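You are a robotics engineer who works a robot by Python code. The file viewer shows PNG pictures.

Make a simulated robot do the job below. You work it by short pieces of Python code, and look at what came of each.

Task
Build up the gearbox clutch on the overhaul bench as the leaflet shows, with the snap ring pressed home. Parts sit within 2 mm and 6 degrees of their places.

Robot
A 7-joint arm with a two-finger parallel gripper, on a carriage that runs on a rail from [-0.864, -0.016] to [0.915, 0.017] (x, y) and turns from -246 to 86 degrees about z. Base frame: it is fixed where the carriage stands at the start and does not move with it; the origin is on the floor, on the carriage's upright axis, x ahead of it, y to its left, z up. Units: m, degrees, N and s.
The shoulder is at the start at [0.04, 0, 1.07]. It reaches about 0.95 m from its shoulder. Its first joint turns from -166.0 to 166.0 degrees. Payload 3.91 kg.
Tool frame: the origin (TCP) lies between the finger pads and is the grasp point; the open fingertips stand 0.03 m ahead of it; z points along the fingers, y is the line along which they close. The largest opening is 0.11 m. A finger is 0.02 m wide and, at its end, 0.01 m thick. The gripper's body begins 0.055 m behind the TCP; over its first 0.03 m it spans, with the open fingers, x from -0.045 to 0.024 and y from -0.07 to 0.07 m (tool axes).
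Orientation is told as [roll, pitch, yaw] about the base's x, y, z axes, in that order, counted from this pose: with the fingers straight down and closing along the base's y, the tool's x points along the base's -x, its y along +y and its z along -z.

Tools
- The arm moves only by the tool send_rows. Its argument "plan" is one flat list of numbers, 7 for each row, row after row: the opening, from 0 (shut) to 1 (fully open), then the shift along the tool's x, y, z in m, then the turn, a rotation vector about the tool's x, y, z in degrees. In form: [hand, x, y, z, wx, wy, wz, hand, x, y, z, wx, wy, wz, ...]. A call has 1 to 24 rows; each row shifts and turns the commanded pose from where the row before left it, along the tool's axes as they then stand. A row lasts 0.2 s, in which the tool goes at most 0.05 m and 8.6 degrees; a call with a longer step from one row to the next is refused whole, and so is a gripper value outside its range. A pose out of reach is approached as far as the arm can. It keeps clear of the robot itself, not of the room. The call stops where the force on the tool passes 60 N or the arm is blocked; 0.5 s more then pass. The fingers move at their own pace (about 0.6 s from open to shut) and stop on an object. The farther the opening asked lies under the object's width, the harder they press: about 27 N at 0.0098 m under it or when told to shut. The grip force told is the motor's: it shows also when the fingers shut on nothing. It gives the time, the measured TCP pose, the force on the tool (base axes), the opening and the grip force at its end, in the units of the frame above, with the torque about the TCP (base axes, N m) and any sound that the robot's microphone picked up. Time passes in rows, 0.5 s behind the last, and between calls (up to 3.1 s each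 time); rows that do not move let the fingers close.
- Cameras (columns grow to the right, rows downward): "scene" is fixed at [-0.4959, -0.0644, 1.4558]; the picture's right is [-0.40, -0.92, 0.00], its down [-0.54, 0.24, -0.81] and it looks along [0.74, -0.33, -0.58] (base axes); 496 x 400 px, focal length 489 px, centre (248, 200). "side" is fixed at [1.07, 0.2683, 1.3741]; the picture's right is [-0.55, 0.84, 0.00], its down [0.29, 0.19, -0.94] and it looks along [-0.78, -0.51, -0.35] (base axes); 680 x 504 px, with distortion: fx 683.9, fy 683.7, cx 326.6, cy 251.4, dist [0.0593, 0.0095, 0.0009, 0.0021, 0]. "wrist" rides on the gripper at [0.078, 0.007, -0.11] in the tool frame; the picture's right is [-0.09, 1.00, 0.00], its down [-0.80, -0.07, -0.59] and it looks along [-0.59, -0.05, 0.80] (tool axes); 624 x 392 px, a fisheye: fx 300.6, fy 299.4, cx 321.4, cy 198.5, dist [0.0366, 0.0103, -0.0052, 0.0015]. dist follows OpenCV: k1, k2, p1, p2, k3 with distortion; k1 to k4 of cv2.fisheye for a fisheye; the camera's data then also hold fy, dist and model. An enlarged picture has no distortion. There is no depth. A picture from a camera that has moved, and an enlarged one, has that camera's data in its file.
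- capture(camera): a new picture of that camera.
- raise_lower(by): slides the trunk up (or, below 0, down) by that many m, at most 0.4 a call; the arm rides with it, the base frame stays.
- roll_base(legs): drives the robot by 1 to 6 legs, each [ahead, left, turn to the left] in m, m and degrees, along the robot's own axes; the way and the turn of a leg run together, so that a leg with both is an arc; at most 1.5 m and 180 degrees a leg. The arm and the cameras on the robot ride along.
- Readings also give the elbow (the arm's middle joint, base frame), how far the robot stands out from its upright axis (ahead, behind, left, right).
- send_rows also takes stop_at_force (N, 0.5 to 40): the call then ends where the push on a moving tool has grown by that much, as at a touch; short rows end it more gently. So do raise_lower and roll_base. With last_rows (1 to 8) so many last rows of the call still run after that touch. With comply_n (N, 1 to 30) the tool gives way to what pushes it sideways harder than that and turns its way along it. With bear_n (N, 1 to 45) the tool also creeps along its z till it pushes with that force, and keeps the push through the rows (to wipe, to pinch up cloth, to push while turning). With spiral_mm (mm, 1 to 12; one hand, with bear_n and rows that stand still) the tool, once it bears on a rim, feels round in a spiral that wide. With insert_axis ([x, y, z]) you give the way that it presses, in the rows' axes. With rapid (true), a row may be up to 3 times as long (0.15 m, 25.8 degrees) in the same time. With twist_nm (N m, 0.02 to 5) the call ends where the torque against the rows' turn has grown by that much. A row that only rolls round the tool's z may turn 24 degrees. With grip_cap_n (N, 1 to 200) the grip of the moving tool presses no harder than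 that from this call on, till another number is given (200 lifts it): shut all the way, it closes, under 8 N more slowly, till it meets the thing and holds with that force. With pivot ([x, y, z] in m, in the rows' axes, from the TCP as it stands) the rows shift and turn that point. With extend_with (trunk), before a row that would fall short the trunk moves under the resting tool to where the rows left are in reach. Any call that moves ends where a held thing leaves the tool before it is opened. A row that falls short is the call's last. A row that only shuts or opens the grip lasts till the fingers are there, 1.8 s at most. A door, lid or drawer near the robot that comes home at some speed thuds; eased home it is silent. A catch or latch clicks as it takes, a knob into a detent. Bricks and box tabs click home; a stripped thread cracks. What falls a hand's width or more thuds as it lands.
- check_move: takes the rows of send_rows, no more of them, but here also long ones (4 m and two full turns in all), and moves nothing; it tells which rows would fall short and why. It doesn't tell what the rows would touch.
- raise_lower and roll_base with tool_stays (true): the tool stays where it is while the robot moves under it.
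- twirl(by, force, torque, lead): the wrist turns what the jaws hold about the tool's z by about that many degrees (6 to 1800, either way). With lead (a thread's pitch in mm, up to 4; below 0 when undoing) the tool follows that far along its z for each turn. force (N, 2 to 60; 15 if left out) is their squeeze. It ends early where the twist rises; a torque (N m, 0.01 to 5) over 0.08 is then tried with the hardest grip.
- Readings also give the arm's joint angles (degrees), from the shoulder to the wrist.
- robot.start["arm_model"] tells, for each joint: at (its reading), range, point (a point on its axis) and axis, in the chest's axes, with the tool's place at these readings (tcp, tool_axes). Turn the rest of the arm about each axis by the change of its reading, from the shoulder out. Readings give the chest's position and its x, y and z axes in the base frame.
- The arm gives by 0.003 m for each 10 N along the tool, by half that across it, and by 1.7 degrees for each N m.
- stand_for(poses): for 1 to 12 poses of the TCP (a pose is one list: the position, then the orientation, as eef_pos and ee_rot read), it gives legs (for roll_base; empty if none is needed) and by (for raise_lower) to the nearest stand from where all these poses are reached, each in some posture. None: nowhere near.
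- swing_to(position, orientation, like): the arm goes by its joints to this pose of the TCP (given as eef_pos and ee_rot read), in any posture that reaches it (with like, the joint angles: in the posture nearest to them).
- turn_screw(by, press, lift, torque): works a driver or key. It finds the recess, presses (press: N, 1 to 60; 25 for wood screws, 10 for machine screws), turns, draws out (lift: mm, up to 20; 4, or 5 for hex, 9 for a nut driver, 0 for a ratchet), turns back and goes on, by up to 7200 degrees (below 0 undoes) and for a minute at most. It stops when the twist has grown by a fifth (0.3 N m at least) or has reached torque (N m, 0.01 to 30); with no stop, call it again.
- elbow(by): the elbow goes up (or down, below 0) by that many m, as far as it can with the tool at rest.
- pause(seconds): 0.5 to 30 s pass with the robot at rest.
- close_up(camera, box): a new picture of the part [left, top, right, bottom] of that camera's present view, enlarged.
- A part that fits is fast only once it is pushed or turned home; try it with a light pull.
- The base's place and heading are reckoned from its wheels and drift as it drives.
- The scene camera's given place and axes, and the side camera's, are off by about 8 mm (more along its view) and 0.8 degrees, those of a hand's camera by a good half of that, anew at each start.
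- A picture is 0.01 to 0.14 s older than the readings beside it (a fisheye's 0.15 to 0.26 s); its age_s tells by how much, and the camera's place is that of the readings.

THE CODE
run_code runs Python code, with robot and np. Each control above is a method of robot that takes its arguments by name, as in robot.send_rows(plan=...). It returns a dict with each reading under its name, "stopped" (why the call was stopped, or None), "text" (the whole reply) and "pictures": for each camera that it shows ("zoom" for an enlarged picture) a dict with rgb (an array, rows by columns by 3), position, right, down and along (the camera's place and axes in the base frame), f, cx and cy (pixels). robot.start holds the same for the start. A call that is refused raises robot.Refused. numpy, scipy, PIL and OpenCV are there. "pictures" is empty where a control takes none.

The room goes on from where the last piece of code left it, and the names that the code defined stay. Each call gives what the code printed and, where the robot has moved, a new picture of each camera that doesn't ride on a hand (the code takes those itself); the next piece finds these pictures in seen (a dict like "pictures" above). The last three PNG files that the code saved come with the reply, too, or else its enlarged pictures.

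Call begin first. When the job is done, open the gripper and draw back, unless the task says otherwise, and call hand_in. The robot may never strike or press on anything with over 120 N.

Request:
begin()

```text
The code runs in /workdir/runs/start0.
time_s: 0.0
eef_pos: [0.4059, -0.2166, 1.1761]
ee_rot: [0.0, 0.1, -0.1]
force: [0.6, 0.7, -0.4]
moment: [-0.03, 0.0, 0.0]
opening: 0.1099
gripper_force: 0.0
joint angles: [9.2, 5.2, -23.1, 101.5, 2.1, 73.8, -32.8]
elbow: [0.1059, -0.0265, 1.4464]
trunk travel left (down, up): [-0.515, 0.075]
robot x, y, heading: [0.0035, -0.0006, -0.0]
stands out: [1.128, 1.076, 0.22, 0.288]
chest position: [-0.0004, 0.0004, 1.0716]
chest axes: [[1.0, 0.0, 0.0], [0.0, 1.0, 0.0], [0.0, 0.0, 1.0]]
at 0 s; pictures: scene, side
```

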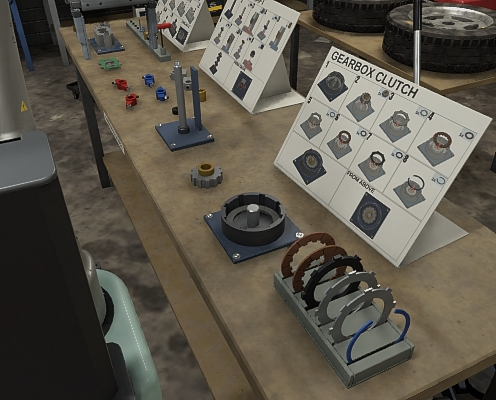

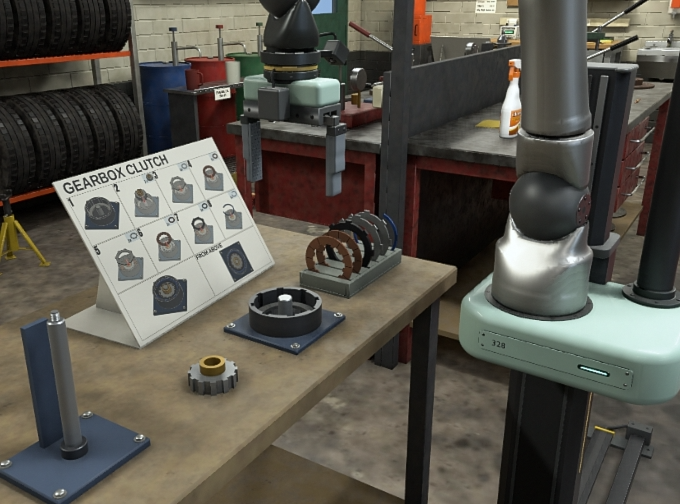

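```python
import numpy as np, cv2
from PIL import Image
print(robot.start.keys())
print(robot.start['text'])
print(robot.start['arm_model'])
def save(p,name):
    Image.fromarray(np.asarray(p['rgb']).astype(np.uint8)).save(name)
r=robot.close_up(camera='scene',box=[270,40,496,270]); save(r['pictures']['zoom'],'a.png'); print(r['text'])
r=robot.close_up(camera='side',box=[50,135,280,345]); save(r['pictures']['zoom'],'b.png')
r=robot.capture(camera='wrist'); save(r['pictures']['wrist'],'c.png'); print({k:v for k,v in r['pictures']['wrist'].items() if k!='rgb'})
```

```text
dict_keys(['stopped', 'text', 'time_s', 'eef_pos', 'ee_rot', 'force', 'moment', 'opening', 'gripper_force', 'joint angles', 'elbow', 'trunk travel left (down, up)', 'robot x, y, heading', 'stands out', 'chest position', 'chest axes', 'pictures', 'arm_model'])
time_s: 0.0
eef_pos: [0.4059, -0.2166, 1.1761]
ee_rot: [0.0, 0.1, -0.1]
force: [0.6, 0.7, -0.4]
moment: [-0.03, 0.0, 0.0]
opening: 0.1099
gripper_force: 0.0
joint angles: [9.2, 5.2, -23.1, 101.5, 2.1, 73.8, -32.8]
elbow: [0.1059, -0.0265, 1.4464]
trunk travel left (down, up): [-0.515, 0.075]
robot x, y, heading: [0.0035, -0.0006, -0.0]
stands out: [1.128, 1.076, 0.22, 0.288]
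chest position: [-0.0004, 0.0004, 1.0716]
chest axes: [[1.0, 0.0, 0.0], [0.0, 1.0, 0.0], [0.0, 0.0, 1.0]]
{'at': [9.19, 5.17, -23.14, 101.46, 2.12, 73.79, -32.84], 'range': [[-164.0, 164.0], [-84.0, 118.0], [-147.0, 147.0], [2.0, 147.0], [-164.0, 164.0], [-115.0, 115.0], [-172.0, 172.0]], 'point': [[0.04, 0.0, -0.16], [0.04, 0.0, 0.0], [0.0501, -0.0016, 0.1135], [0.1056, -0.0257, 0.3753], [0.2082, -0.0902, 0.3794], [0.4057, -0.2177, 0.3111], [0.4057, -0.2177, 0.2411]], 'axis': [[0.0, 0.0, -1.0], [0.1598, 0.9872, 0.0], [0.089, -0.0144, 0.9959], [0.5332, 0.8452, -0.0354], [0.8068, -0.5207, -0.2791], [0.5423, 0.8402, 0.0001], [0.0, 0.0001, -1.0]], 'slides': [False, False, False, False, False, False, False], 'tcp': [0.4057, -0.2177, 0.1061], 'tool_axes': [[-1.0, 0.0, 0.0], [0.0, 1.0, 0.0001], [0.0, 0.0001, -1.0]]}
1.74 times; it has an f, cx and cy of its own
{'position': array([ 0.3269, -0.2118,  1.2856]), 'right': array([ 0.0889,  0.996 , -0.0012]), 'down': array([ 0.8013, -0.0707,  0.5941]), 'along': array([ 0.5916, -0.0538, -0.8044]), 'f': 300.6, 'cx': 321.4, 'cy': 198.5, 'fy': 299.4, 'dist': array([ 0.0366,  0.0103, -0.0052,  0.0015]), 'model': 'fisheye', 'age_s': 0.204}
at 0 s; pictures: a.png, b.png, c.png
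```

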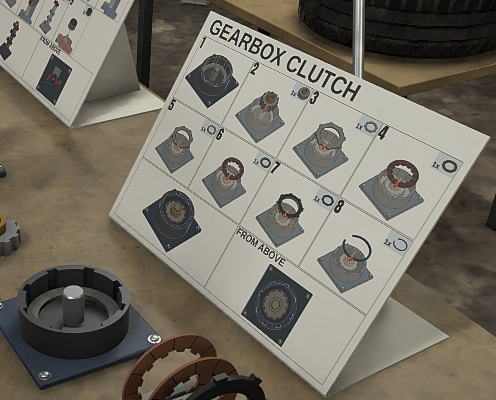

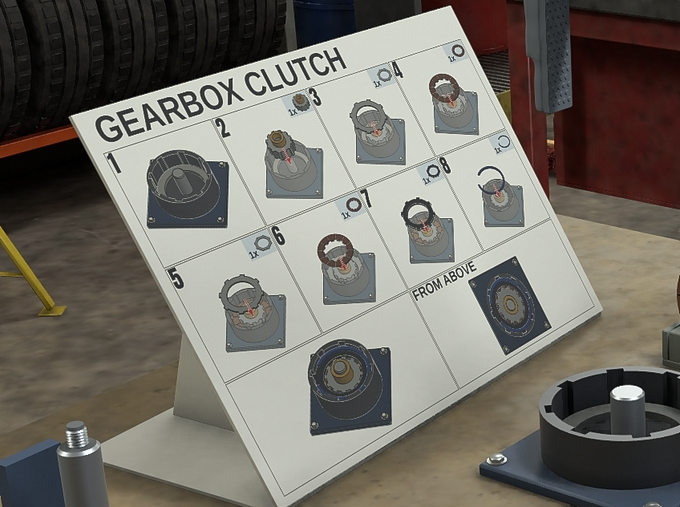

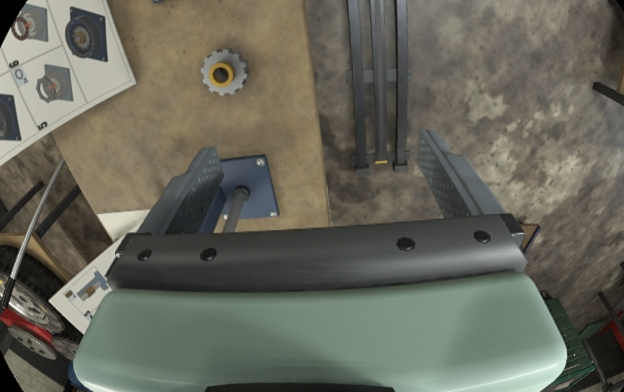

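```python
r=robot.close_up(camera='side',box=[125,150,240,235]); save(r['pictures']['zoom'],'a.png'); print(r['text'])
r=robot.close_up(camera='side',box=[100,200,260,325]); save(r['pictures']['zoom'],'b.png')
r=robot.close_up(camera='scene',box=[265,220,425,395]); save(r['pictures']['zoom'],'c.png')
```

```text
5.94 times; it has an f, cx and cy of its own
at 0 s; pictures: a.png, b.png, c.png
```

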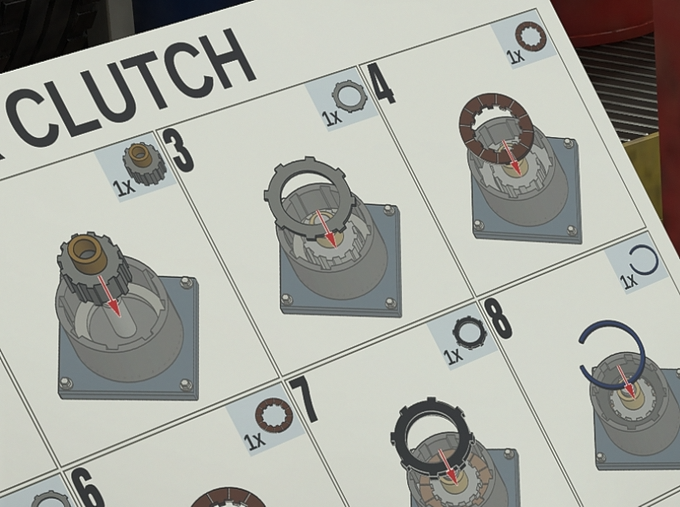

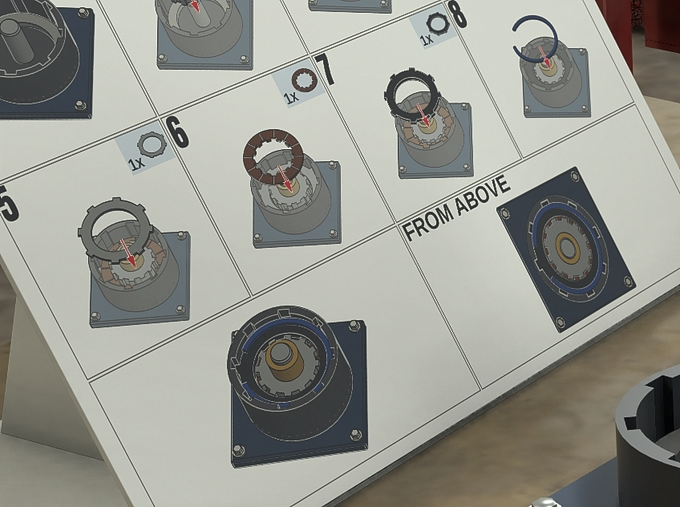

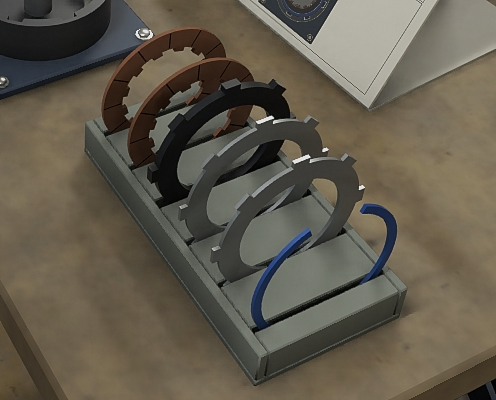

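```python
from scipy.spatial.transform import Rotation as Rot
R0=np.diag([-1.,1.,-1.])
def rpy2R(rpy): return Rot.from_euler('xyz',rpy,degrees=True).as_matrix()@R0
def R2rpy(R): return Rot.from_matrix(R@R0.T).as_euler('xyz',degrees=True)
def camR(p): return np.array([p['right'],p['down'],p['along']],float)
def ray(p,uv):
    uv=np.asarray(uv,float).reshape(-1,1,2)
    K=np.array([[p['f'],0,p['cx']],[0,p.get('fy',p['f']),p['cy']],[0,0,1.]])
    if p.get('model')=='fisheye': n=cv2.fisheye.undistortPoints(uv,K,np.asarray(p['dist'],float))
    elif 'dist' in p: n=cv2.undistortPoints(uv,K,np.asarray(p['dist'],float))
    else: n=(uv-[p['cx'],p['cy']])/[p['f'],p.get('fy',p['f'])]
    n=n.reshape(-1,2); d=np.c_[n,np.ones(len(n))]@camR(p)
    return d/np.linalg.norm(d,axis=1,keepdims=True)
def proj(p,X):
    X=np.asarray(X,float).reshape(-1,3); c=(X-np.asarray(p['position']))@camR(p).T
    K=np.array([[p['f'],0,p['cx']],[0,p.get('fy',p['f']),p['cy']],[0,0,1.]])
    if p.get('model')=='fisheye':
        r=np.hypot(c[:,0],c[:,1])+1e-12; th=np.arctan2(r,c[:,2]); k=p['dist']
        td=th*(1+k[0]*th**2+k[1]*th**4+k[2]*th**6+k[3]*th**8)
        return np.c_[K[0,0]*td*c[:,0]/r+K[0,2],K[1,1]*td*c[:,1]/r+K[1,2]]
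    if 'dist' in p: return cv2.projectPoints(c,np.zeros(3),np.zeros(3),K,np.asarray(p['dist'],float))[0].reshape(-1,2)
    return np.c_[K[0,0]*c[:,0]/c[:,2]+K[0,2],K[1,1]*c[:,1]/c[:,2]+K[1,2]]
def tri(obs):
    A=np.zeros((3,3));b=np.zeros(3);L=[]
    for p,uv in obs:
        d=ray(p,uv)[0];o=np.asarray(p['position'],float);M=np.eye(3)-np.outer(d,d);A+=M;b+=M@o;L.append((M,o))
    X=np.linalg.solve(A,b); return X,[round(float(np.linalg.norm(M@(X-o))),4) for M,o in L]
def onz(p,uv,z):
    d=ray(p,uv);o=np.asarray(p['position'],float); return o+d*((z-o[2])/d[:,2])[:,None]
np.set_printoptions(precision=4,suppress=True,linewidth=160)
S=robot.start['pictures']; 
print({k:v for k,v in S['side'].items() if k!='rgb'})
print('pin',tri([(S['scene'],(252,208)),(S['side'],(285,298))]))
print('hub',tri([(S['scene'],(206,167)),(S['side'],(212,360))]))
print('screw',tri([(S['scene'],(236,256)),(S['side'],(338,316))]))
print('screw',tri([(S['scene'],(209,215)),(S['side'],(296,346))]))
print('screw',tri([(S['scene'],(300,235)),(S['side'],(232,325))]))
r=robot.close_up(camera='side',box=[290,200,410,300]); save(r['pictures']['zoom'],'a.png'); 
r=robot.close_up(camera='side',box=[220,270,350,360]); save(r['pictures']['zoom'],'b.png')
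r=robot.close_up(camera='scene',box=[185,150,315,270]); save(r['pictures']['zoom'],'c.png')
```

```text
{'position': array([1.07  , 0.2683, 1.3741]), 'right': array([-0.5469,  0.8372,  0.    ]), 'down': array([ 0.2918,  0.1906, -0.9373]), 'along': array([-0.7847, -0.5126, -0.3485]), 'f': 683.9, 'cx': 326.6, 'cy': 251.4, 'fy': 683.7, 'dist': array([0.0593, 0.0095, 0.0009, 0.0021, 0.    ]), 'model': 'radial', 'age_s': 0.035}
pin (array([ 0.2039, -0.3816,  0.8847]), [0.0022, 0.0022])
hub (array([ 0.4122, -0.3609,  0.867 ]), [0.0038, 0.0038])
screw (array([ 0.1338, -0.3176,  0.8396]), [0.0015, 0.0015])
screw (array([ 0.269 , -0.3133,  0.8417]), [0.0012, 0.0012])
screw (array([ 0.2002, -0.5   ,  0.7907]), [0.013, 0.013])
at 0 s; pictures: a.png, b.png, c.png
```

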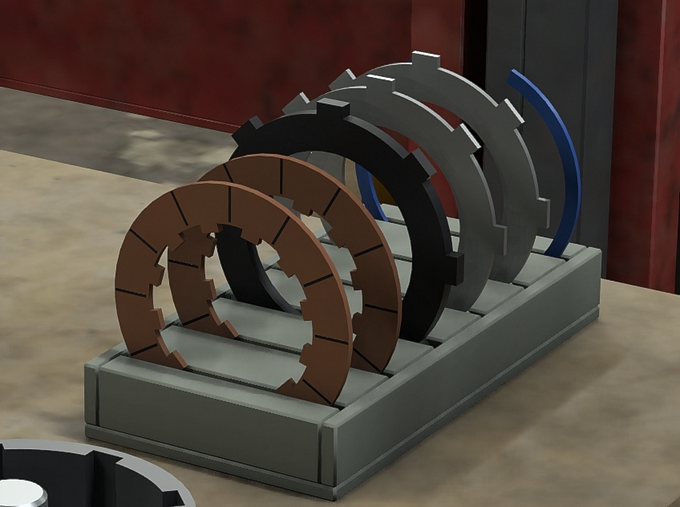

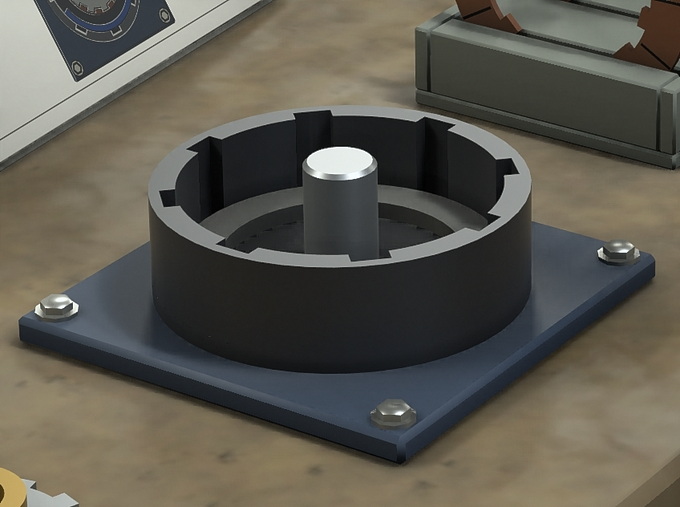

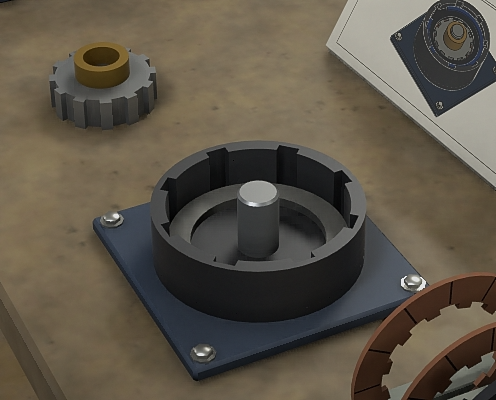

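```python
for n,a,b in [('leafTL',(331,42),(53,184)),('leafTR',(492,117),(211,138)),('leafBR',(398,266),(274,265)),('leafBL',(274,166),(140,344)),('post',(177,62),(55,312)),('rack near-front corner',(275,274),(349,283)),('rack far-front',(348,376),(401,250))]:
    print(n,tri([(S['scene'],a),(S['side'],b)]))
state={'last':robot.start,'open':1.0}
def upd(r): state['last']=r; return r
def pose(r=None):
    r=r or state['last']; return np.array(r['eef_pos'],float),rpy2R(r['ee_rot'])
def brief(r):
    print('t',r['time_s'],'pos',np.array(r['eef_pos']),'rot',r['ee_rot'],'F',r['force'],'M',r['moment'],'open',r['opening'],'gf',r['gripper_force'],'stop',r['stopped'])
def rows_to(p0,Ra,p1,Rb,hand,step=0.04,astep=7.5,nmin=1):
    rv=Rot.from_matrix(Ra.T@Rb).as_rotvec()
    n=max(nmin,int(np.ceil(np.linalg.norm(p1-p0)/step)),int(np.ceil(np.degrees(np.linalg.norm(rv))/astep)))
    rows=[];R=Ra.copy();d=(p1-p0)/n;dR=Rot.from_rotvec(rv/n).as_matrix()
    for i in range(n):
        rows.append([hand,*(R.T@d),*np.degrees(rv/n)]);R=R@dR
    return rows
def send(rows,**k):
    r=None
    for i in range(0,len(rows),24):
        r=upd(robot.send_rows(plan=[float(x) for row in rows[i:i+24] for x in row],**k))
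        if r['stopped']: break
    return r
def chk(p1,Rb):
    p0,Ra=pose(); rows=rows_to(p0,Ra,np.array(p1,float),Rb,state['open'],step=0.1,astep=20)
    return robot.check_move(plan=[float(x) for row in rows for x in row])['text']
print(chk([0.25,-0.36,1.08],R0))
print(robot.stand_for(poses=[[0.25,-0.36,1.08,0,0,0]])['text'])
```

```text
leafTL (array([ 0.425 , -0.6688,  1.1005]), [0.0048, 0.0048])
leafTR (array([ 0.0065, -0.717 ,  1.0986]), [0.0024, 0.0024])
leafBR (array([-0.0102, -0.5739,  0.8373]), [0.0023, 0.0023])
leafBL (array([ 0.3995, -0.5293,  0.8372]), [0.0059, 0.0059])
post (array([ 0.6434, -0.3768,  1.0334]), [0.0038, 0.0038])
rack near-front corner (array([ 0.0411, -0.3517,  0.8626]), [0.0013, 0.0013])
rack far-front (array([-0.1787, -0.3553,  0.8616]), [0.0003, 0.0003])
every row is in reach
legs: []
by: 0.0
at 0 s; pictures: scene, side
```

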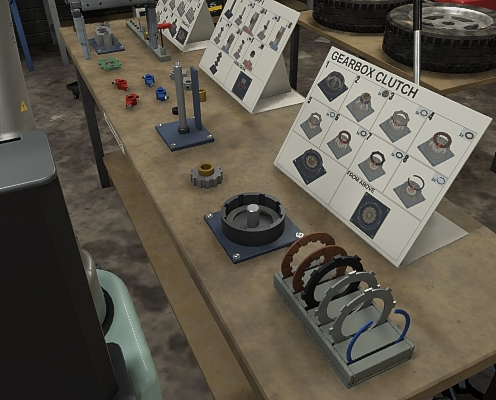

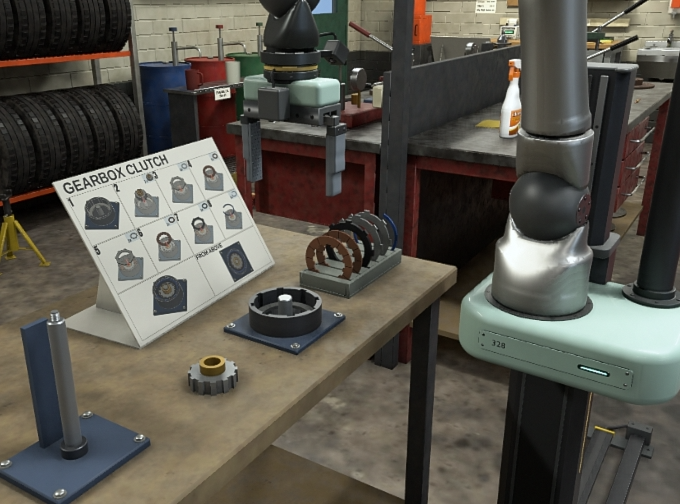

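```python
def go(p1,Rb=None,hand=None,step=0.04,astep=7.5,fix=True,**k):
    p0,Ra=pose()
    if Rb is None: Rb=Ra
    if hand is not None: state['open']=hand
    p1=np.array(p1,float)
    r=send(rows_to(p0,Ra,p1,Rb,state['open'],step,astep),**k)
    if fix and not r['stopped']:
        p,R=pose()
        if np.linalg.norm(p-p1)>0.0006 or Rot.from_matrix(R.T@Rb).magnitude()>np.radians(0.35):
            if np.linalg.norm(p-p1)<0.01: r=send(rows_to(p,R,p1,Rb,state['open'],step,astep),**k)
    return r
views={}
def shot(name,box=None):
    r=robot.capture(camera='wrist'); p=r['pictures']['wrist']; p['tcp']=pose(); views[name]=p
    save(p,name+'.png'); return p
def zoom(name,box,cam='wrist',sv=True):
    r=robot.close_up(camera=cam,box=[int(round(b)) for b in box]); p=r['pictures']['zoom']; p['tcp']=pose(); views[name]=p
    if sv: save(p,name+'.png')
    return p
r=go([0.24,-0.385,1.10],rpy2R([0,20,0])); brief(r)
r=go([0.24,-0.385,0.98],rpy2R([0,20,0])); brief(r); print(r['text'])
p=shot('w1')
uv=proj(p,[0.204,-0.382,0.87])[0]; print(uv)
z=zoom('z1',[uv[0]-140,max(0,uv[1]-100),uv[0]+140,uv[1]+100]); print({k:v for k,v in z.items() if k!='rgb'}, z['rgb'].shape)
```

```text
t 2.5 pos [ 0.2406 -0.3855  1.0993] rot [-0.5, 20.0, -0.1] F [-0.5, -0.8, 0.7] M [-0.02, 0.04, -0.02] open 0.1099 gf 0.0 stop None
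t 3.9 pos [ 0.2403 -0.3834  0.9815] rot [-0.2, 20.3, 0.0] F [0.9, 0.0, 0.7] M [0.01, 0.0, 0.03] open 0.1099 gf 0.1 stop None
time_s: 3.9
eef_pos: [0.2403, -0.3834, 0.9815]
ee_rot: [-0.2, 20.3, 0.0]
force: [0.9, 0.0, 0.7]
moment: [0.01, 0.0, 0.03]
opening: 0.1099
gripper_force: 0.1
joint angles: [29.4, 27.2, -31.3, 111.0, -4.4, 56.0, -56.3]
elbow: [0.2049, -0.1163, 1.394]
joints allow a turn about the tool's z of: [290.0, -130.0]
trunk travel left (down, up): [-0.515, 0.075]
robot x, y, heading: [0.0035, -0.0006, -0.0]
stands out: [1.128, 1.076, 0.22, 0.454]
chest position: [-0.0003, 0.0005, 1.0715]
chest axes: [[1.0, 0.0, -0.0001], [0.0, 1.0, -0.0002], [0.0001, 0.0002, 1.0]]
[325.8294 112.2085]
{'position': array([ 0.2051, -0.3778,  1.1114]), 'right': array([ 0.0831,  0.9961, -0.0322]), 'down': array([ 0.9573, -0.0708,  0.2803]), 'along': array([ 0.2768, -0.054 , -0.9594]), 'f': 548.3, 'cx': 299.9, 'cy': 508.3, 'age_s': 0.207, 'tcp': (array([ 0.2403, -0.3834,  0.9815]), array([[-0.9379, -0.0012, -0.3469],
       [ 0.    ,  1.    , -0.0035],
       [ 0.3469, -0.0033, -0.9379]]))} (624, 624, 3)
at 4 s; pictures: scene, side, w1.png, z1.png
```

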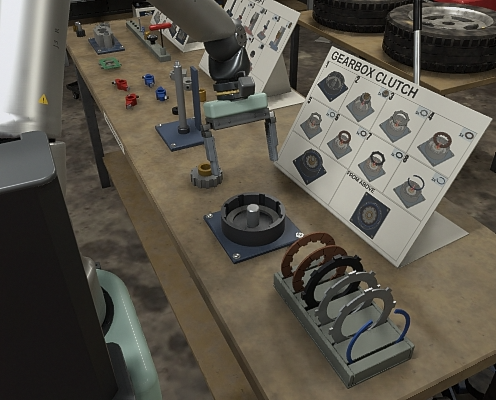

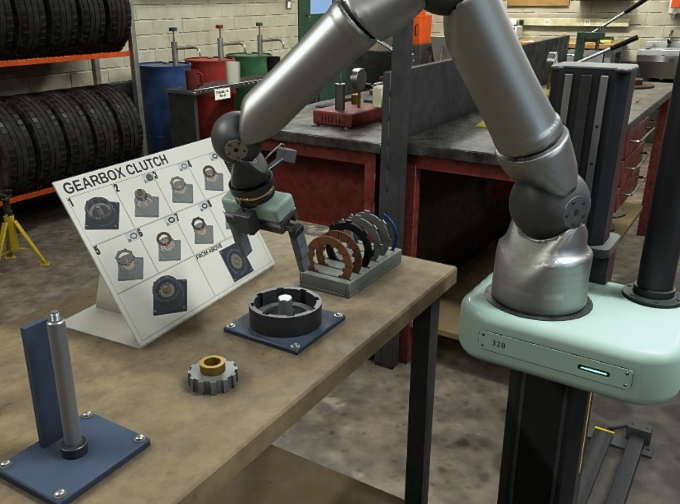

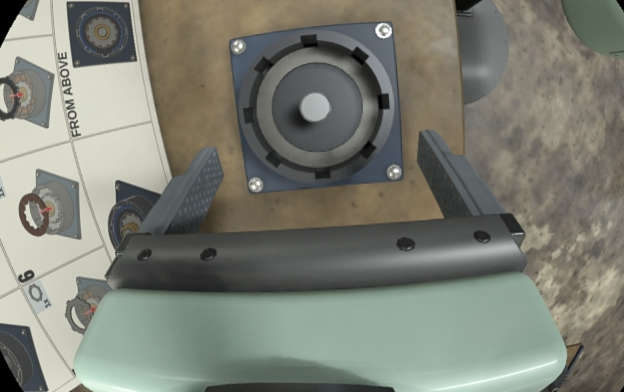

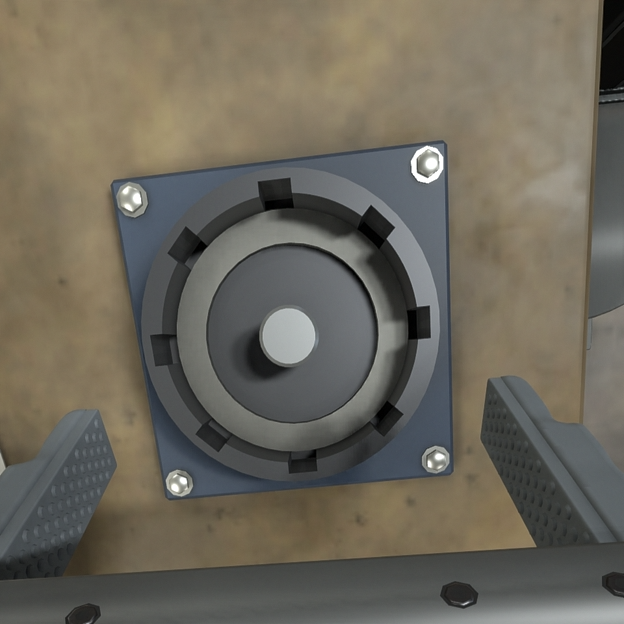

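```python
def look_pose(target,yaw,pitch,dist,roll=0):
    R=rpy2R([roll,pitch,yaw]); a=np.radians(19.5)
    d=np.array([-np.sin(a),-0.03,np.cos(a)]); d/=np.linalg.norm(d)
    cam=np.array(target)-R@d*dist
    return cam-R@np.array([0.078,0.007,-0.11]),R
def zoom_at(name,X,half,sv=True):
    p=robot.capture(camera='wrist')['pictures']['wrist']; uv=proj(p,X)[0]
    return zoom(name,[max(0,uv[0]-half),max(0,uv[1]-half),min(624,uv[0]+half),min(392,uv[1]+half)],sv=sv)
D0=np.array([0.204,-0.382,0.865])
cal=[]
for i,(yaw,pitch,dist) in enumerate([(0,20,0.24),(0,0,0.27),(0,35,0.25),(45,20,0.24),(90,20,0.24),(90,0,0.27),(45,10,0.33),(-45,20,0.24),(-90,20,0.24),(-90,5,0.3)]):
    P,R=look_pose(D0,yaw,pitch,dist)
    c=chk(P,R)
    if 'every row is in reach' not in c: print(i,c); continue
    r=go(P,R); r=upd(robot.pause(seconds=0.5)); print(i,P,end=' '); brief(r)
    zoom_at('cal%d'%i,D0,100,sv=False); cal.append('cal%d'%i)
def montage(names,fn,cols=3,sz=416):
    ims=[cv2.resize(np.asarray(views[n]['rgb']).astype(np.uint8),(sz,sz),interpolation=cv2.INTER_AREA) for n in names]
    while len(ims)%cols: ims.append(np.zeros_like(ims[0]))
    Image.fromarray(np.vstack([np.hstack(ims[i:i+cols]) for i in range(0,len(ims),cols)])).save(fn)
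montage(cal,'m.png',4,360)
```

```text
0 [ 0.2418 -0.3818  0.9748] t 5.7 pos [ 0.2428 -0.3816  0.9745] rot [0.1, 19.8, 0.1] F [-0.2, 0.3, -1.1] M [-0.03, 0.02, 0.0] open 0.1099 gf 0.0 stop None
1 [ 0.1919 -0.3809  1.0094] t 7.8 pos [ 0.1916 -0.3811  1.0091] rot [0.3, 0.5, 0.0] F [-0.6, 0.6, -0.5] M [0.0, 0.0, 0.05] open 0.1099 gf 0.1 stop None
2 [ 0.2716 -0.3815  0.971 ] t 10.4 pos [ 0.2701 -0.3801  0.972 ] rot [-0.1, 34.6, -0.1] F [0.1, 0.3, 0.8] M [-0.01, -0.02, 0.01] open 0.1099 gf 0.1 stop None
3 [ 0.2306 -0.3552  0.9748] t 13.2 pos [ 0.2288 -0.3557  0.9731] rot [0.1, 19.6, 45.1] F [0.6, 0.2, -0.3] M [-0.02, -0.01, 0.01] open 0.1099 gf 0.0 stop None
4 [ 0.2038 -0.3442  0.9748] t 15.7 pos [ 0.2037 -0.344   0.9744] rot [-0.4, 20.1, 89.7] F [-0.3, 0.2, 0.9] M [-0.01, -0.01, 0.02] open 0.1099 gf 0.1 stop None
5 [ 0.2029 -0.3941  1.0094] t 17.8 pos [ 0.2023 -0.3952  1.0082] rot [-0.2, 0.0, 89.8] F [0.4, -0.2, -0.4] M [0.0, -0.02, -0.04] open 0.1099 gf 0.1 stop None
6 [ 0.2043 -0.3776  1.0685] t 20.7 pos [ 0.2048 -0.3779  1.0678] rot [0.2, 10.0, 45.2] F [0.4, -0.4, -1.0] M [0.0, 0.0, -0.01] open 0.1099 gf 0.0 stop None
7 [ 0.2308 -0.4086  0.9748] t 24.8 pos [ 0.2312 -0.409   0.9734] rot [0.3, 19.7, -44.6] F [-0.5, 0.3, 0.2] M [0.0, -0.01, 0.0] open 0.1099 gf 0.0 stop None
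8 [ 0.2042 -0.4198  0.9748] t 27.3 pos [ 0.2044 -0.4187  0.975 ] rot [-0.2, 19.9, -89.9] F [0.5, 0.3, 0.2] M [-0.03, -0.05, 0.0] open 0.1099 gf 0.0 stop None
9 [ 0.206  -0.375   1.0389] t 29.5 pos [ 0.2084 -0.3756  1.04  ] rot [-0.2, 5.2, -89.9] F [0.1, 0.1, 0.8] M [-0.03, 0.03, 0.01] open 0.1099 gf 0.1 stop None
at 29 s; pictures: scene, side, m.png
```

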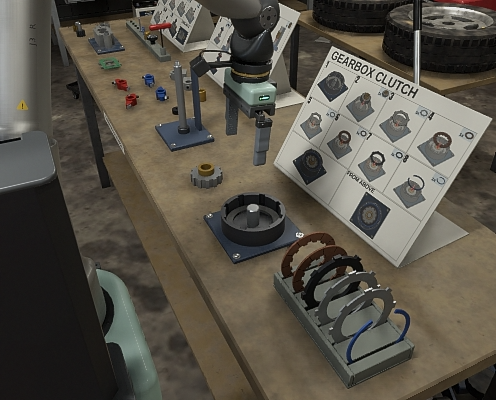

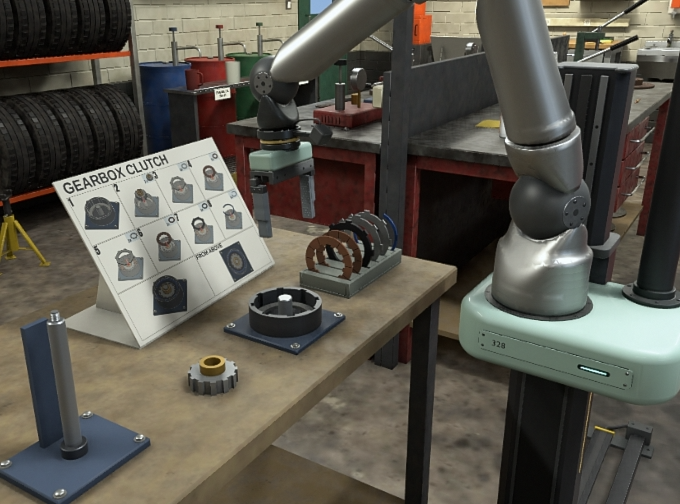

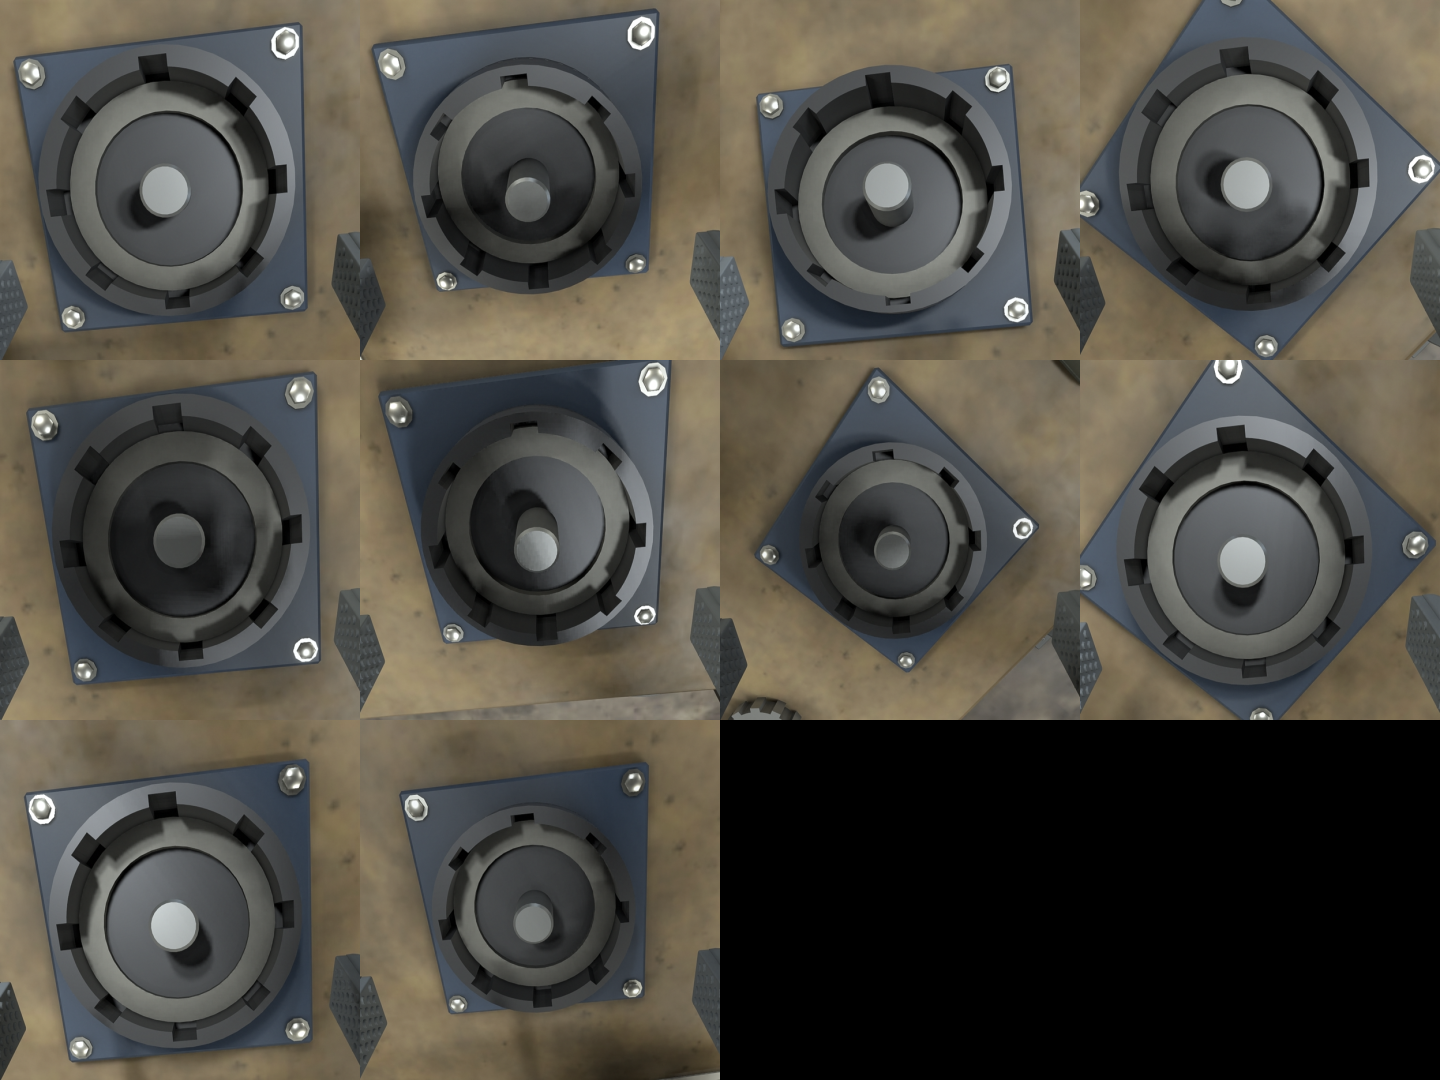

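```python
from scipy.optimize import least_squares
pts={0:[(165,190),(32,73),(285,42),(292,298),(73,317)],1:[(167,199),(31,64),(281,33),(276,264),(86,282)],2:[(167,185),(51,105),(278,79),(296,310),(72,329)],
3:[(165,184),(341,169),(186,346),(8,204)],4:[(179,180),(44,65),(299,31),(305,291),(85,310)],5:[(176,189),(38,52),(292,20),(285,255),(93,274)],
6:[(171,189),(158,30),(303,168),(186,301),(49,194)],7:[(162,201),(148,8),(335,185),(6,218)],8:[(173,205),(41,89),(291,60),(297,309),(80,329)],9:[(173,203),(55,87),(273,62),(272,268),(97,285)]}
for n in cal:
    p=views[n]; P,R=p['tcp']; print(n,p['rgb'].shape,p['f'],R.T@(p['position']-P), (camR(p)@R)[2])
X0=np.array([[0.204,-0.382,0.885],[0.137,-0.315,0.842],[0.27,-0.315,0.842],[0.27,-0.449,0.842],[0.137,-0.449,0.842]])
def corr(p,h):
    q=dict(p); C=camR(p).T  # columns = camera axes
    q['position']=np.asarray(p['position'])+C@h[:3]; C2=C@Rot.from_rotvec(h[3:6]).as_matrix()
    q['right'],q['down'],q['along']=C2.T; return q
obs=[]
for i,l in pts.items():
    p=views['cal%d'%i]; s=p['rgb'].shape[0]/360; pr=proj(p,X0)
    for uv in l:
        uv=(np.array(uv)+0.5)*s-0.5; j=np.argmin(np.linalg.norm(pr-uv,axis=1)); obs.append((i,j,uv))
def res(x):
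    h=x[:6];X=x[6:].reshape(-1,3)
    return np.concatenate([proj(corr(views['cal%d'%i],h),X[j])[0]-uv for i,j,uv in obs])
s=least_squares(res,np.r_[np.zeros(6),X0.ravel()],x_scale=0.001)
print(s.x[:3],np.degrees(s.x[3:6]));print(s.x[6:].reshape(-1,3)); rr=s.fun.reshape(-1,2); print(np.sqrt((rr**2).mean()))
for i in pts: print(i,rr[[k for k,o in enumerate(obs) if o[0]==i]].round(1).tolist())
H=s.x[:6].copy()
```

```text
cal0 (624, 624, 3) 794.5 [ 0.0783  0.0068 -0.1093] [-0.5917 -0.0532  0.8044]
cal1 (624, 624, 3) 795.9 [ 0.0777  0.0067 -0.1102] [-0.595  -0.0553  0.8019]
cal2 (624, 624, 3) 796.8 [ 0.0769  0.0066 -0.1096] [-0.5906 -0.053   0.8052]
cal3 (624, 624, 3) 796.8 [ 0.0777  0.0055 -0.1108] [-0.5909 -0.0518  0.805 ]
cal4 (624, 624, 3) 796.8 [ 0.0789  0.0088 -0.1093] [-0.594  -0.054   0.8026]
cal5 (624, 624, 3) 798.1 [ 0.0785  0.0062 -0.1093] [-0.5936 -0.0508  0.8032]
cal6 (624, 624, 3) 795.9 [ 0.0781  0.0071 -0.1093] [-0.5928 -0.052   0.8036]
cal7 (624, 624, 3) 793.1 [ 0.0772  0.0047 -0.1101] [-0.5907 -0.0535  0.805 ]
cal8 (624, 624, 3) 793.1 [ 0.0755  0.0069 -0.1103] [-0.5916 -0.0555  0.8043]
cal9 (624, 624, 3) 797.2 [ 0.0786  0.0055 -0.1096] [-0.5918 -0.0513  0.8044]
[ 0.003   0.0065 -0.0125] [-0.3082 -0.2248  0.3186]
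[[ 0.2023 -0.3873  0.8734]
 [ 0.1313 -0.317   0.8297]
 [ 0.2724 -0.3158  0.8293]
 [ 0.2733 -0.4566  0.8308]
 [ 0.1331 -0.4577  0.8322]]
2.0662165650028093
0 [[-1.5, 2.1], [-1.4, 2.9], [-0.6, 3.7], [-0.6, 0.2], [0.4, 0.9]]
1 [[-1.8, -2.5], [-2.0, -0.8], [-1.3, -3.7], [-1.9, -3.4], [-0.7, -2.9]]
2 [[-3.2, 2.2], [-1.9, -0.8], [-1.7, -0.4], [-1.1, -0.2], [0.2, 0.3]]
3 [[5.0, -1.6], [2.5, -1.4], [2.3, -2.0], [0.9, -2.3]]
4 [[-2.6, 2.4], [-0.6, 2.2], [-2.4, 4.2], [-1.9, -0.5], [-1.8, 0.2]]
5 [[1.5, 0.4], [0.3, 0.6], [1.4, 0.8], [-0.6, 0.5], [-0.5, -1.6]]
6 [[1.1, 1.7], [-1.0, -2.6], [0.8, -0.2], [-0.5, -0.5], [-2.2, 1.5]]
7 [[3.1, -1.7], [3.0, -3.4], [3.2, -2.4], [-1.4, -2.1]]
8 [[-1.1, 0.5], [-0.1, -1.7], [0.8, -3.1], [-0.2, -0.8], [-0.2, -2.9]]
9 [[1.4, 4.6], [2.8, 3.9], [2.0, 3.6], [1.7, 4.0], [2.4, 2.3]]
at 29 s; pictures: none, as the robot has not moved
```

```python
def cv(n): return corr(views[n],H)
P,R=look_pose([0.2,-0.60,0.95],-90,-35,0.33); print(P,chk(P,R))
r=go(P,R,fix=False); brief(r)
p=shot('w1')
```

```text
[ 0.2029 -0.4584  1.0962] every row is in reach
t 31.2 pos [ 0.2034 -0.4588  1.0954] rot [0.0, -34.9, -90.2] F [0.7, 0.9, 0.4] M [0.01, -0.03, -0.03] open 0.1099 gf 0.2 stop None
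at 31 s; pictures: scene, side, w1.png
```

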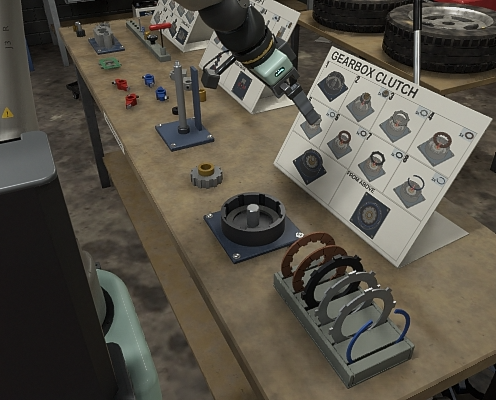

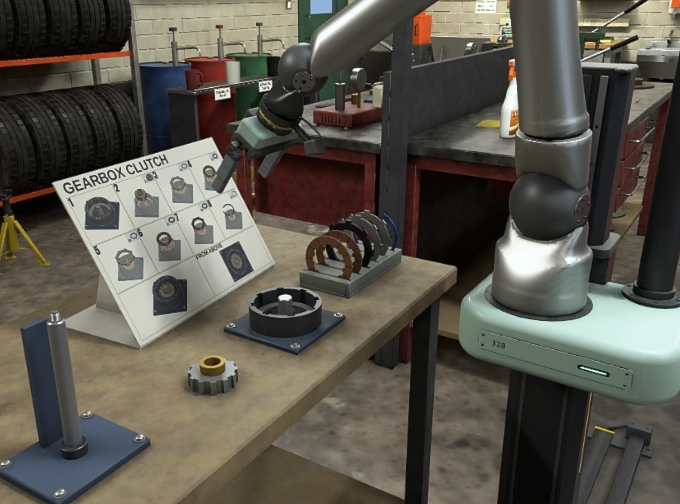

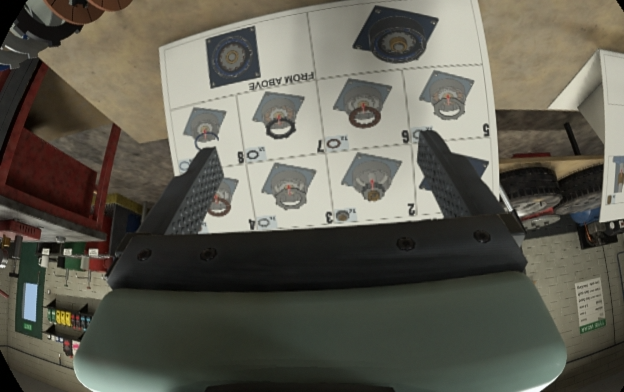

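```python
def zr(name,box):
    p=zoom(name,box,sv=False); return np.asarray(p['rgb']).astype(np.uint8)[::-1,::-1]
Image.fromarray(np.hstack([zr('l1',[190,15,275,100]),zr('l2',[350,0,440,90])])).save('a.png')
Image.fromarray(np.hstack([zr('l1',[165,90,245,170]),zr('l2',[240,85,320,165])])).save('b.png')
Image.fromarray(np.hstack([zr('l1',[320,70,405,155]),zr('l2',[330,145,415,230])])).save('c.png')
```

```text
at 31 s; pictures: a.png, b.png, c.png
```

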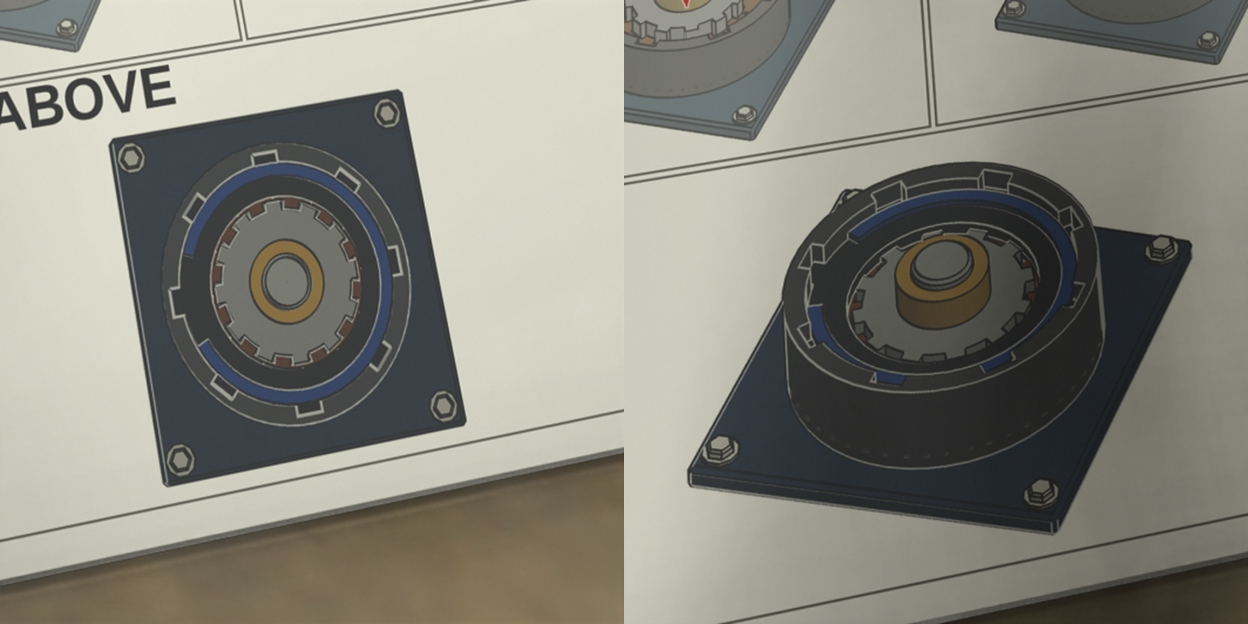

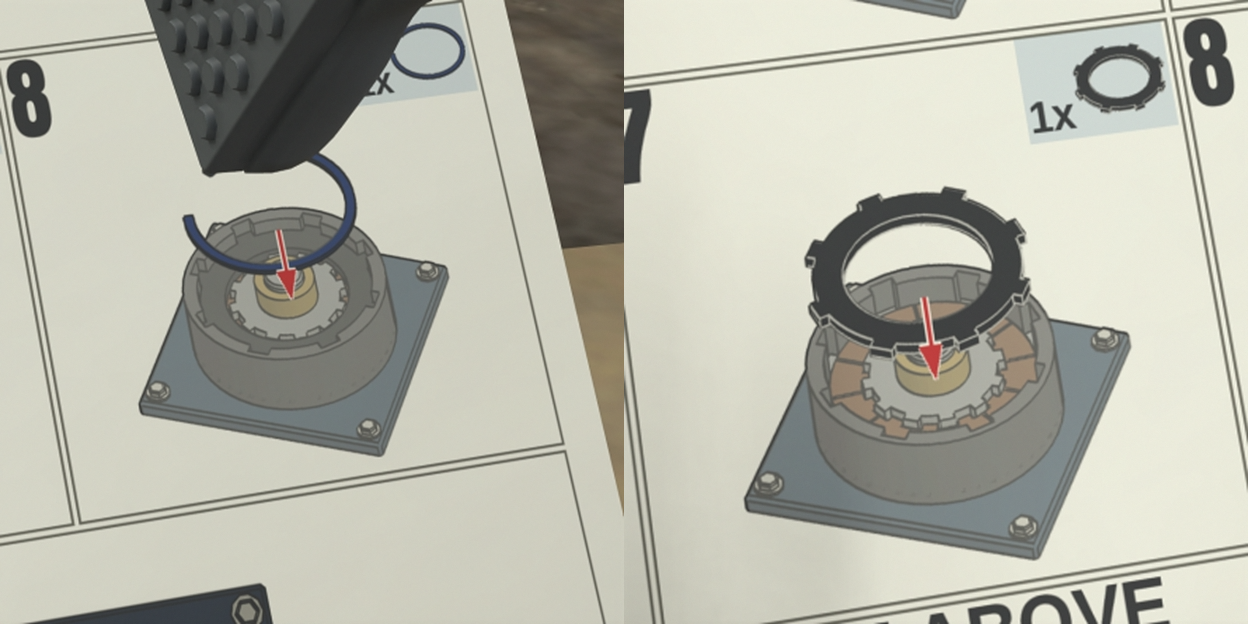

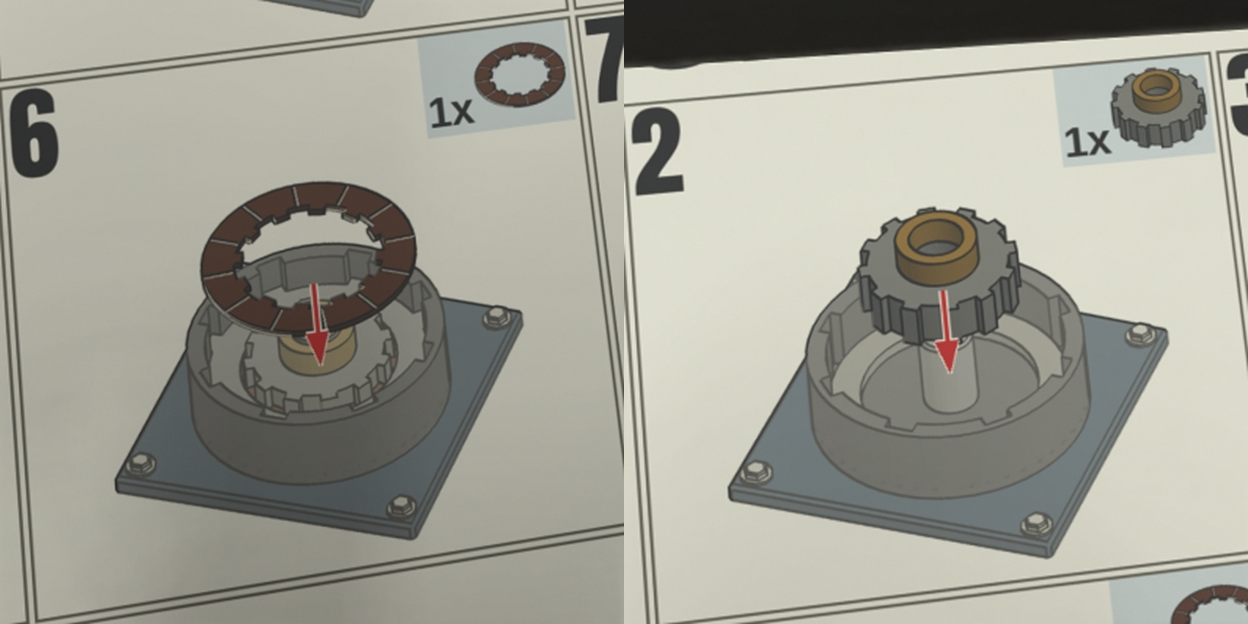

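```python
RK=np.array([-0.07,-0.405,0.89])
r=go([0.2,-0.40,1.10],rpy2R([0,0,-90]),fix=False)
P,R=look_pose(RK,-90,15,0.30); print(P,chk(P,R))
r=go(P,R,fix=False); r=upd(robot.pause(seconds=0.5)); print(r['text'])
p=shot('w1'); zoom_at('rk1',RK,125)
```

```text
[-0.068  -0.4283  1.0625] every row is in reach
time_s: 34.9
eef_pos: [-0.0708, -0.433, 1.0634]
ee_rot: [-0.3, 14.9, -90.0]
force: [0.3, 0.4, 0.1]
mean force: [-0.29, 0.08, -0.15]
moment: [-0.03, -0.02, 0.02]
opening: 0.1099
gripper_force: 0.0
joint angles: [65.1, 28.0, -49.8, 100.1, 15.3, 75.6, -29.6]
elbow: [0.0994, -0.1949, 1.3937]
trunk travel left (down, up): [-0.515, 0.075]
robot x, y, heading: [0.0035, -0.0006, -0.0]
stands out: [1.128, 1.076, 0.22, 0.546]
chest position: [-0.0004, 0.0004, 1.0714]
chest axes: [[1.0, 0.0, 0.0], [0.0, 1.0, 0.0], [0.0, 0.0, 1.0]]
at 35 s; pictures: scene, side, w1.png, rk1.png
```

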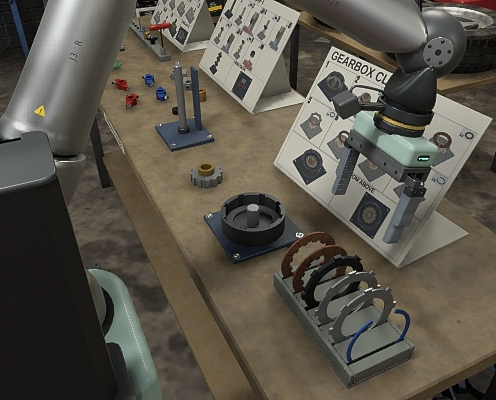

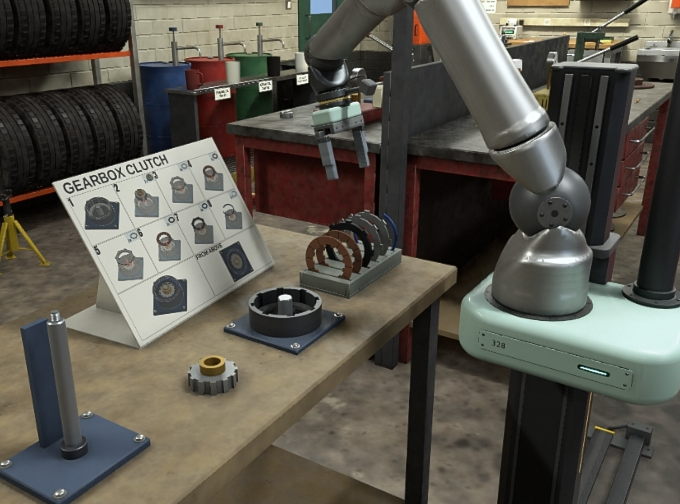

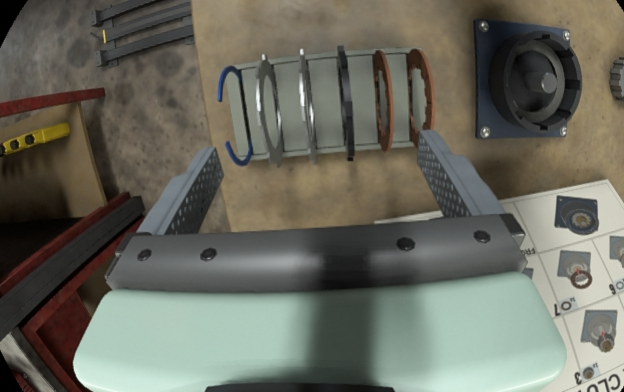

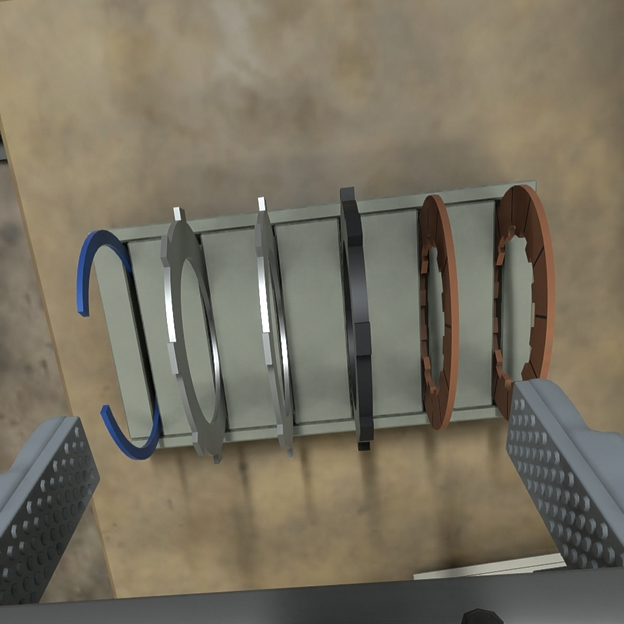

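```python
def toolcam(p,h=None):
    # camera in tool frame with nominal mount
    q=dict(p); q['position']=CAMP.copy(); q['right'],q['down'],q['along']=CAMR
    return corr(q,h) if h is not None else q
Rs=[camR(views[n])@views[n]['tcp'][1] for n in cal]; U,_,Vt=np.linalg.svd(np.mean(Rs,0)); CAMR=U@Vt
CAMP=np.array([0.078,0.007,-0.11]); print(CAMR, np.mean([views[n]['tcp'][1].T@(views[n]['position']-views[n]['tcp'][0]) for n in cal],0))
def draw(p,curves,img=None,col=(255,0,0),th=1,scale=1):
    im=np.ascontiguousarray(np.asarray(p['rgb']).astype(np.uint8)).copy() if img is None else img
    for c in curves:
        uv=(proj(p,c)+0.5)*scale-0.5
        cv2.polylines(im,[np.round(uv*16).astype(np.int32)],False,col,th,cv2.LINE_AA,4)
    return im
ims=[]
for nm,box,sg in [('fl',[135,135,245,245],-1),('fr',[405,118,515,228],1)]:
    p=zoom(nm,box,sv=False); y=0.055*sg
    cs=[np.array([[0.01,y,-0.03],[0.01,y,0.03],[-0.01,y,0.03],[-0.01,y,-0.03]]),np.array([[0.01,y,0.03],[0.01,y+0.01*sg,0.03],[0.01,y+0.01*sg,0.0]])]
    im=draw(toolcam(p),cs); im=draw(toolcam(p,H),cs,im,(0,255,0)); ims.append(im)
Image.fromarray(np.hstack(ims)).save('a.png')
zoom('b',[320,100,440,240],cam='scene',sv=False)
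r=robot.close_up(camera='side',box=[290,85,400,190]); save(r['pictures']['zoom'],'b.png')
```

```text
[[-0.0885  0.9961  0.0005]
 [-0.8008 -0.0709 -0.5947]
 [-0.5923 -0.0531  0.804 ]] [ 0.0778  0.0065 -0.1098]
at 35 s; pictures: a.png, b.png
```

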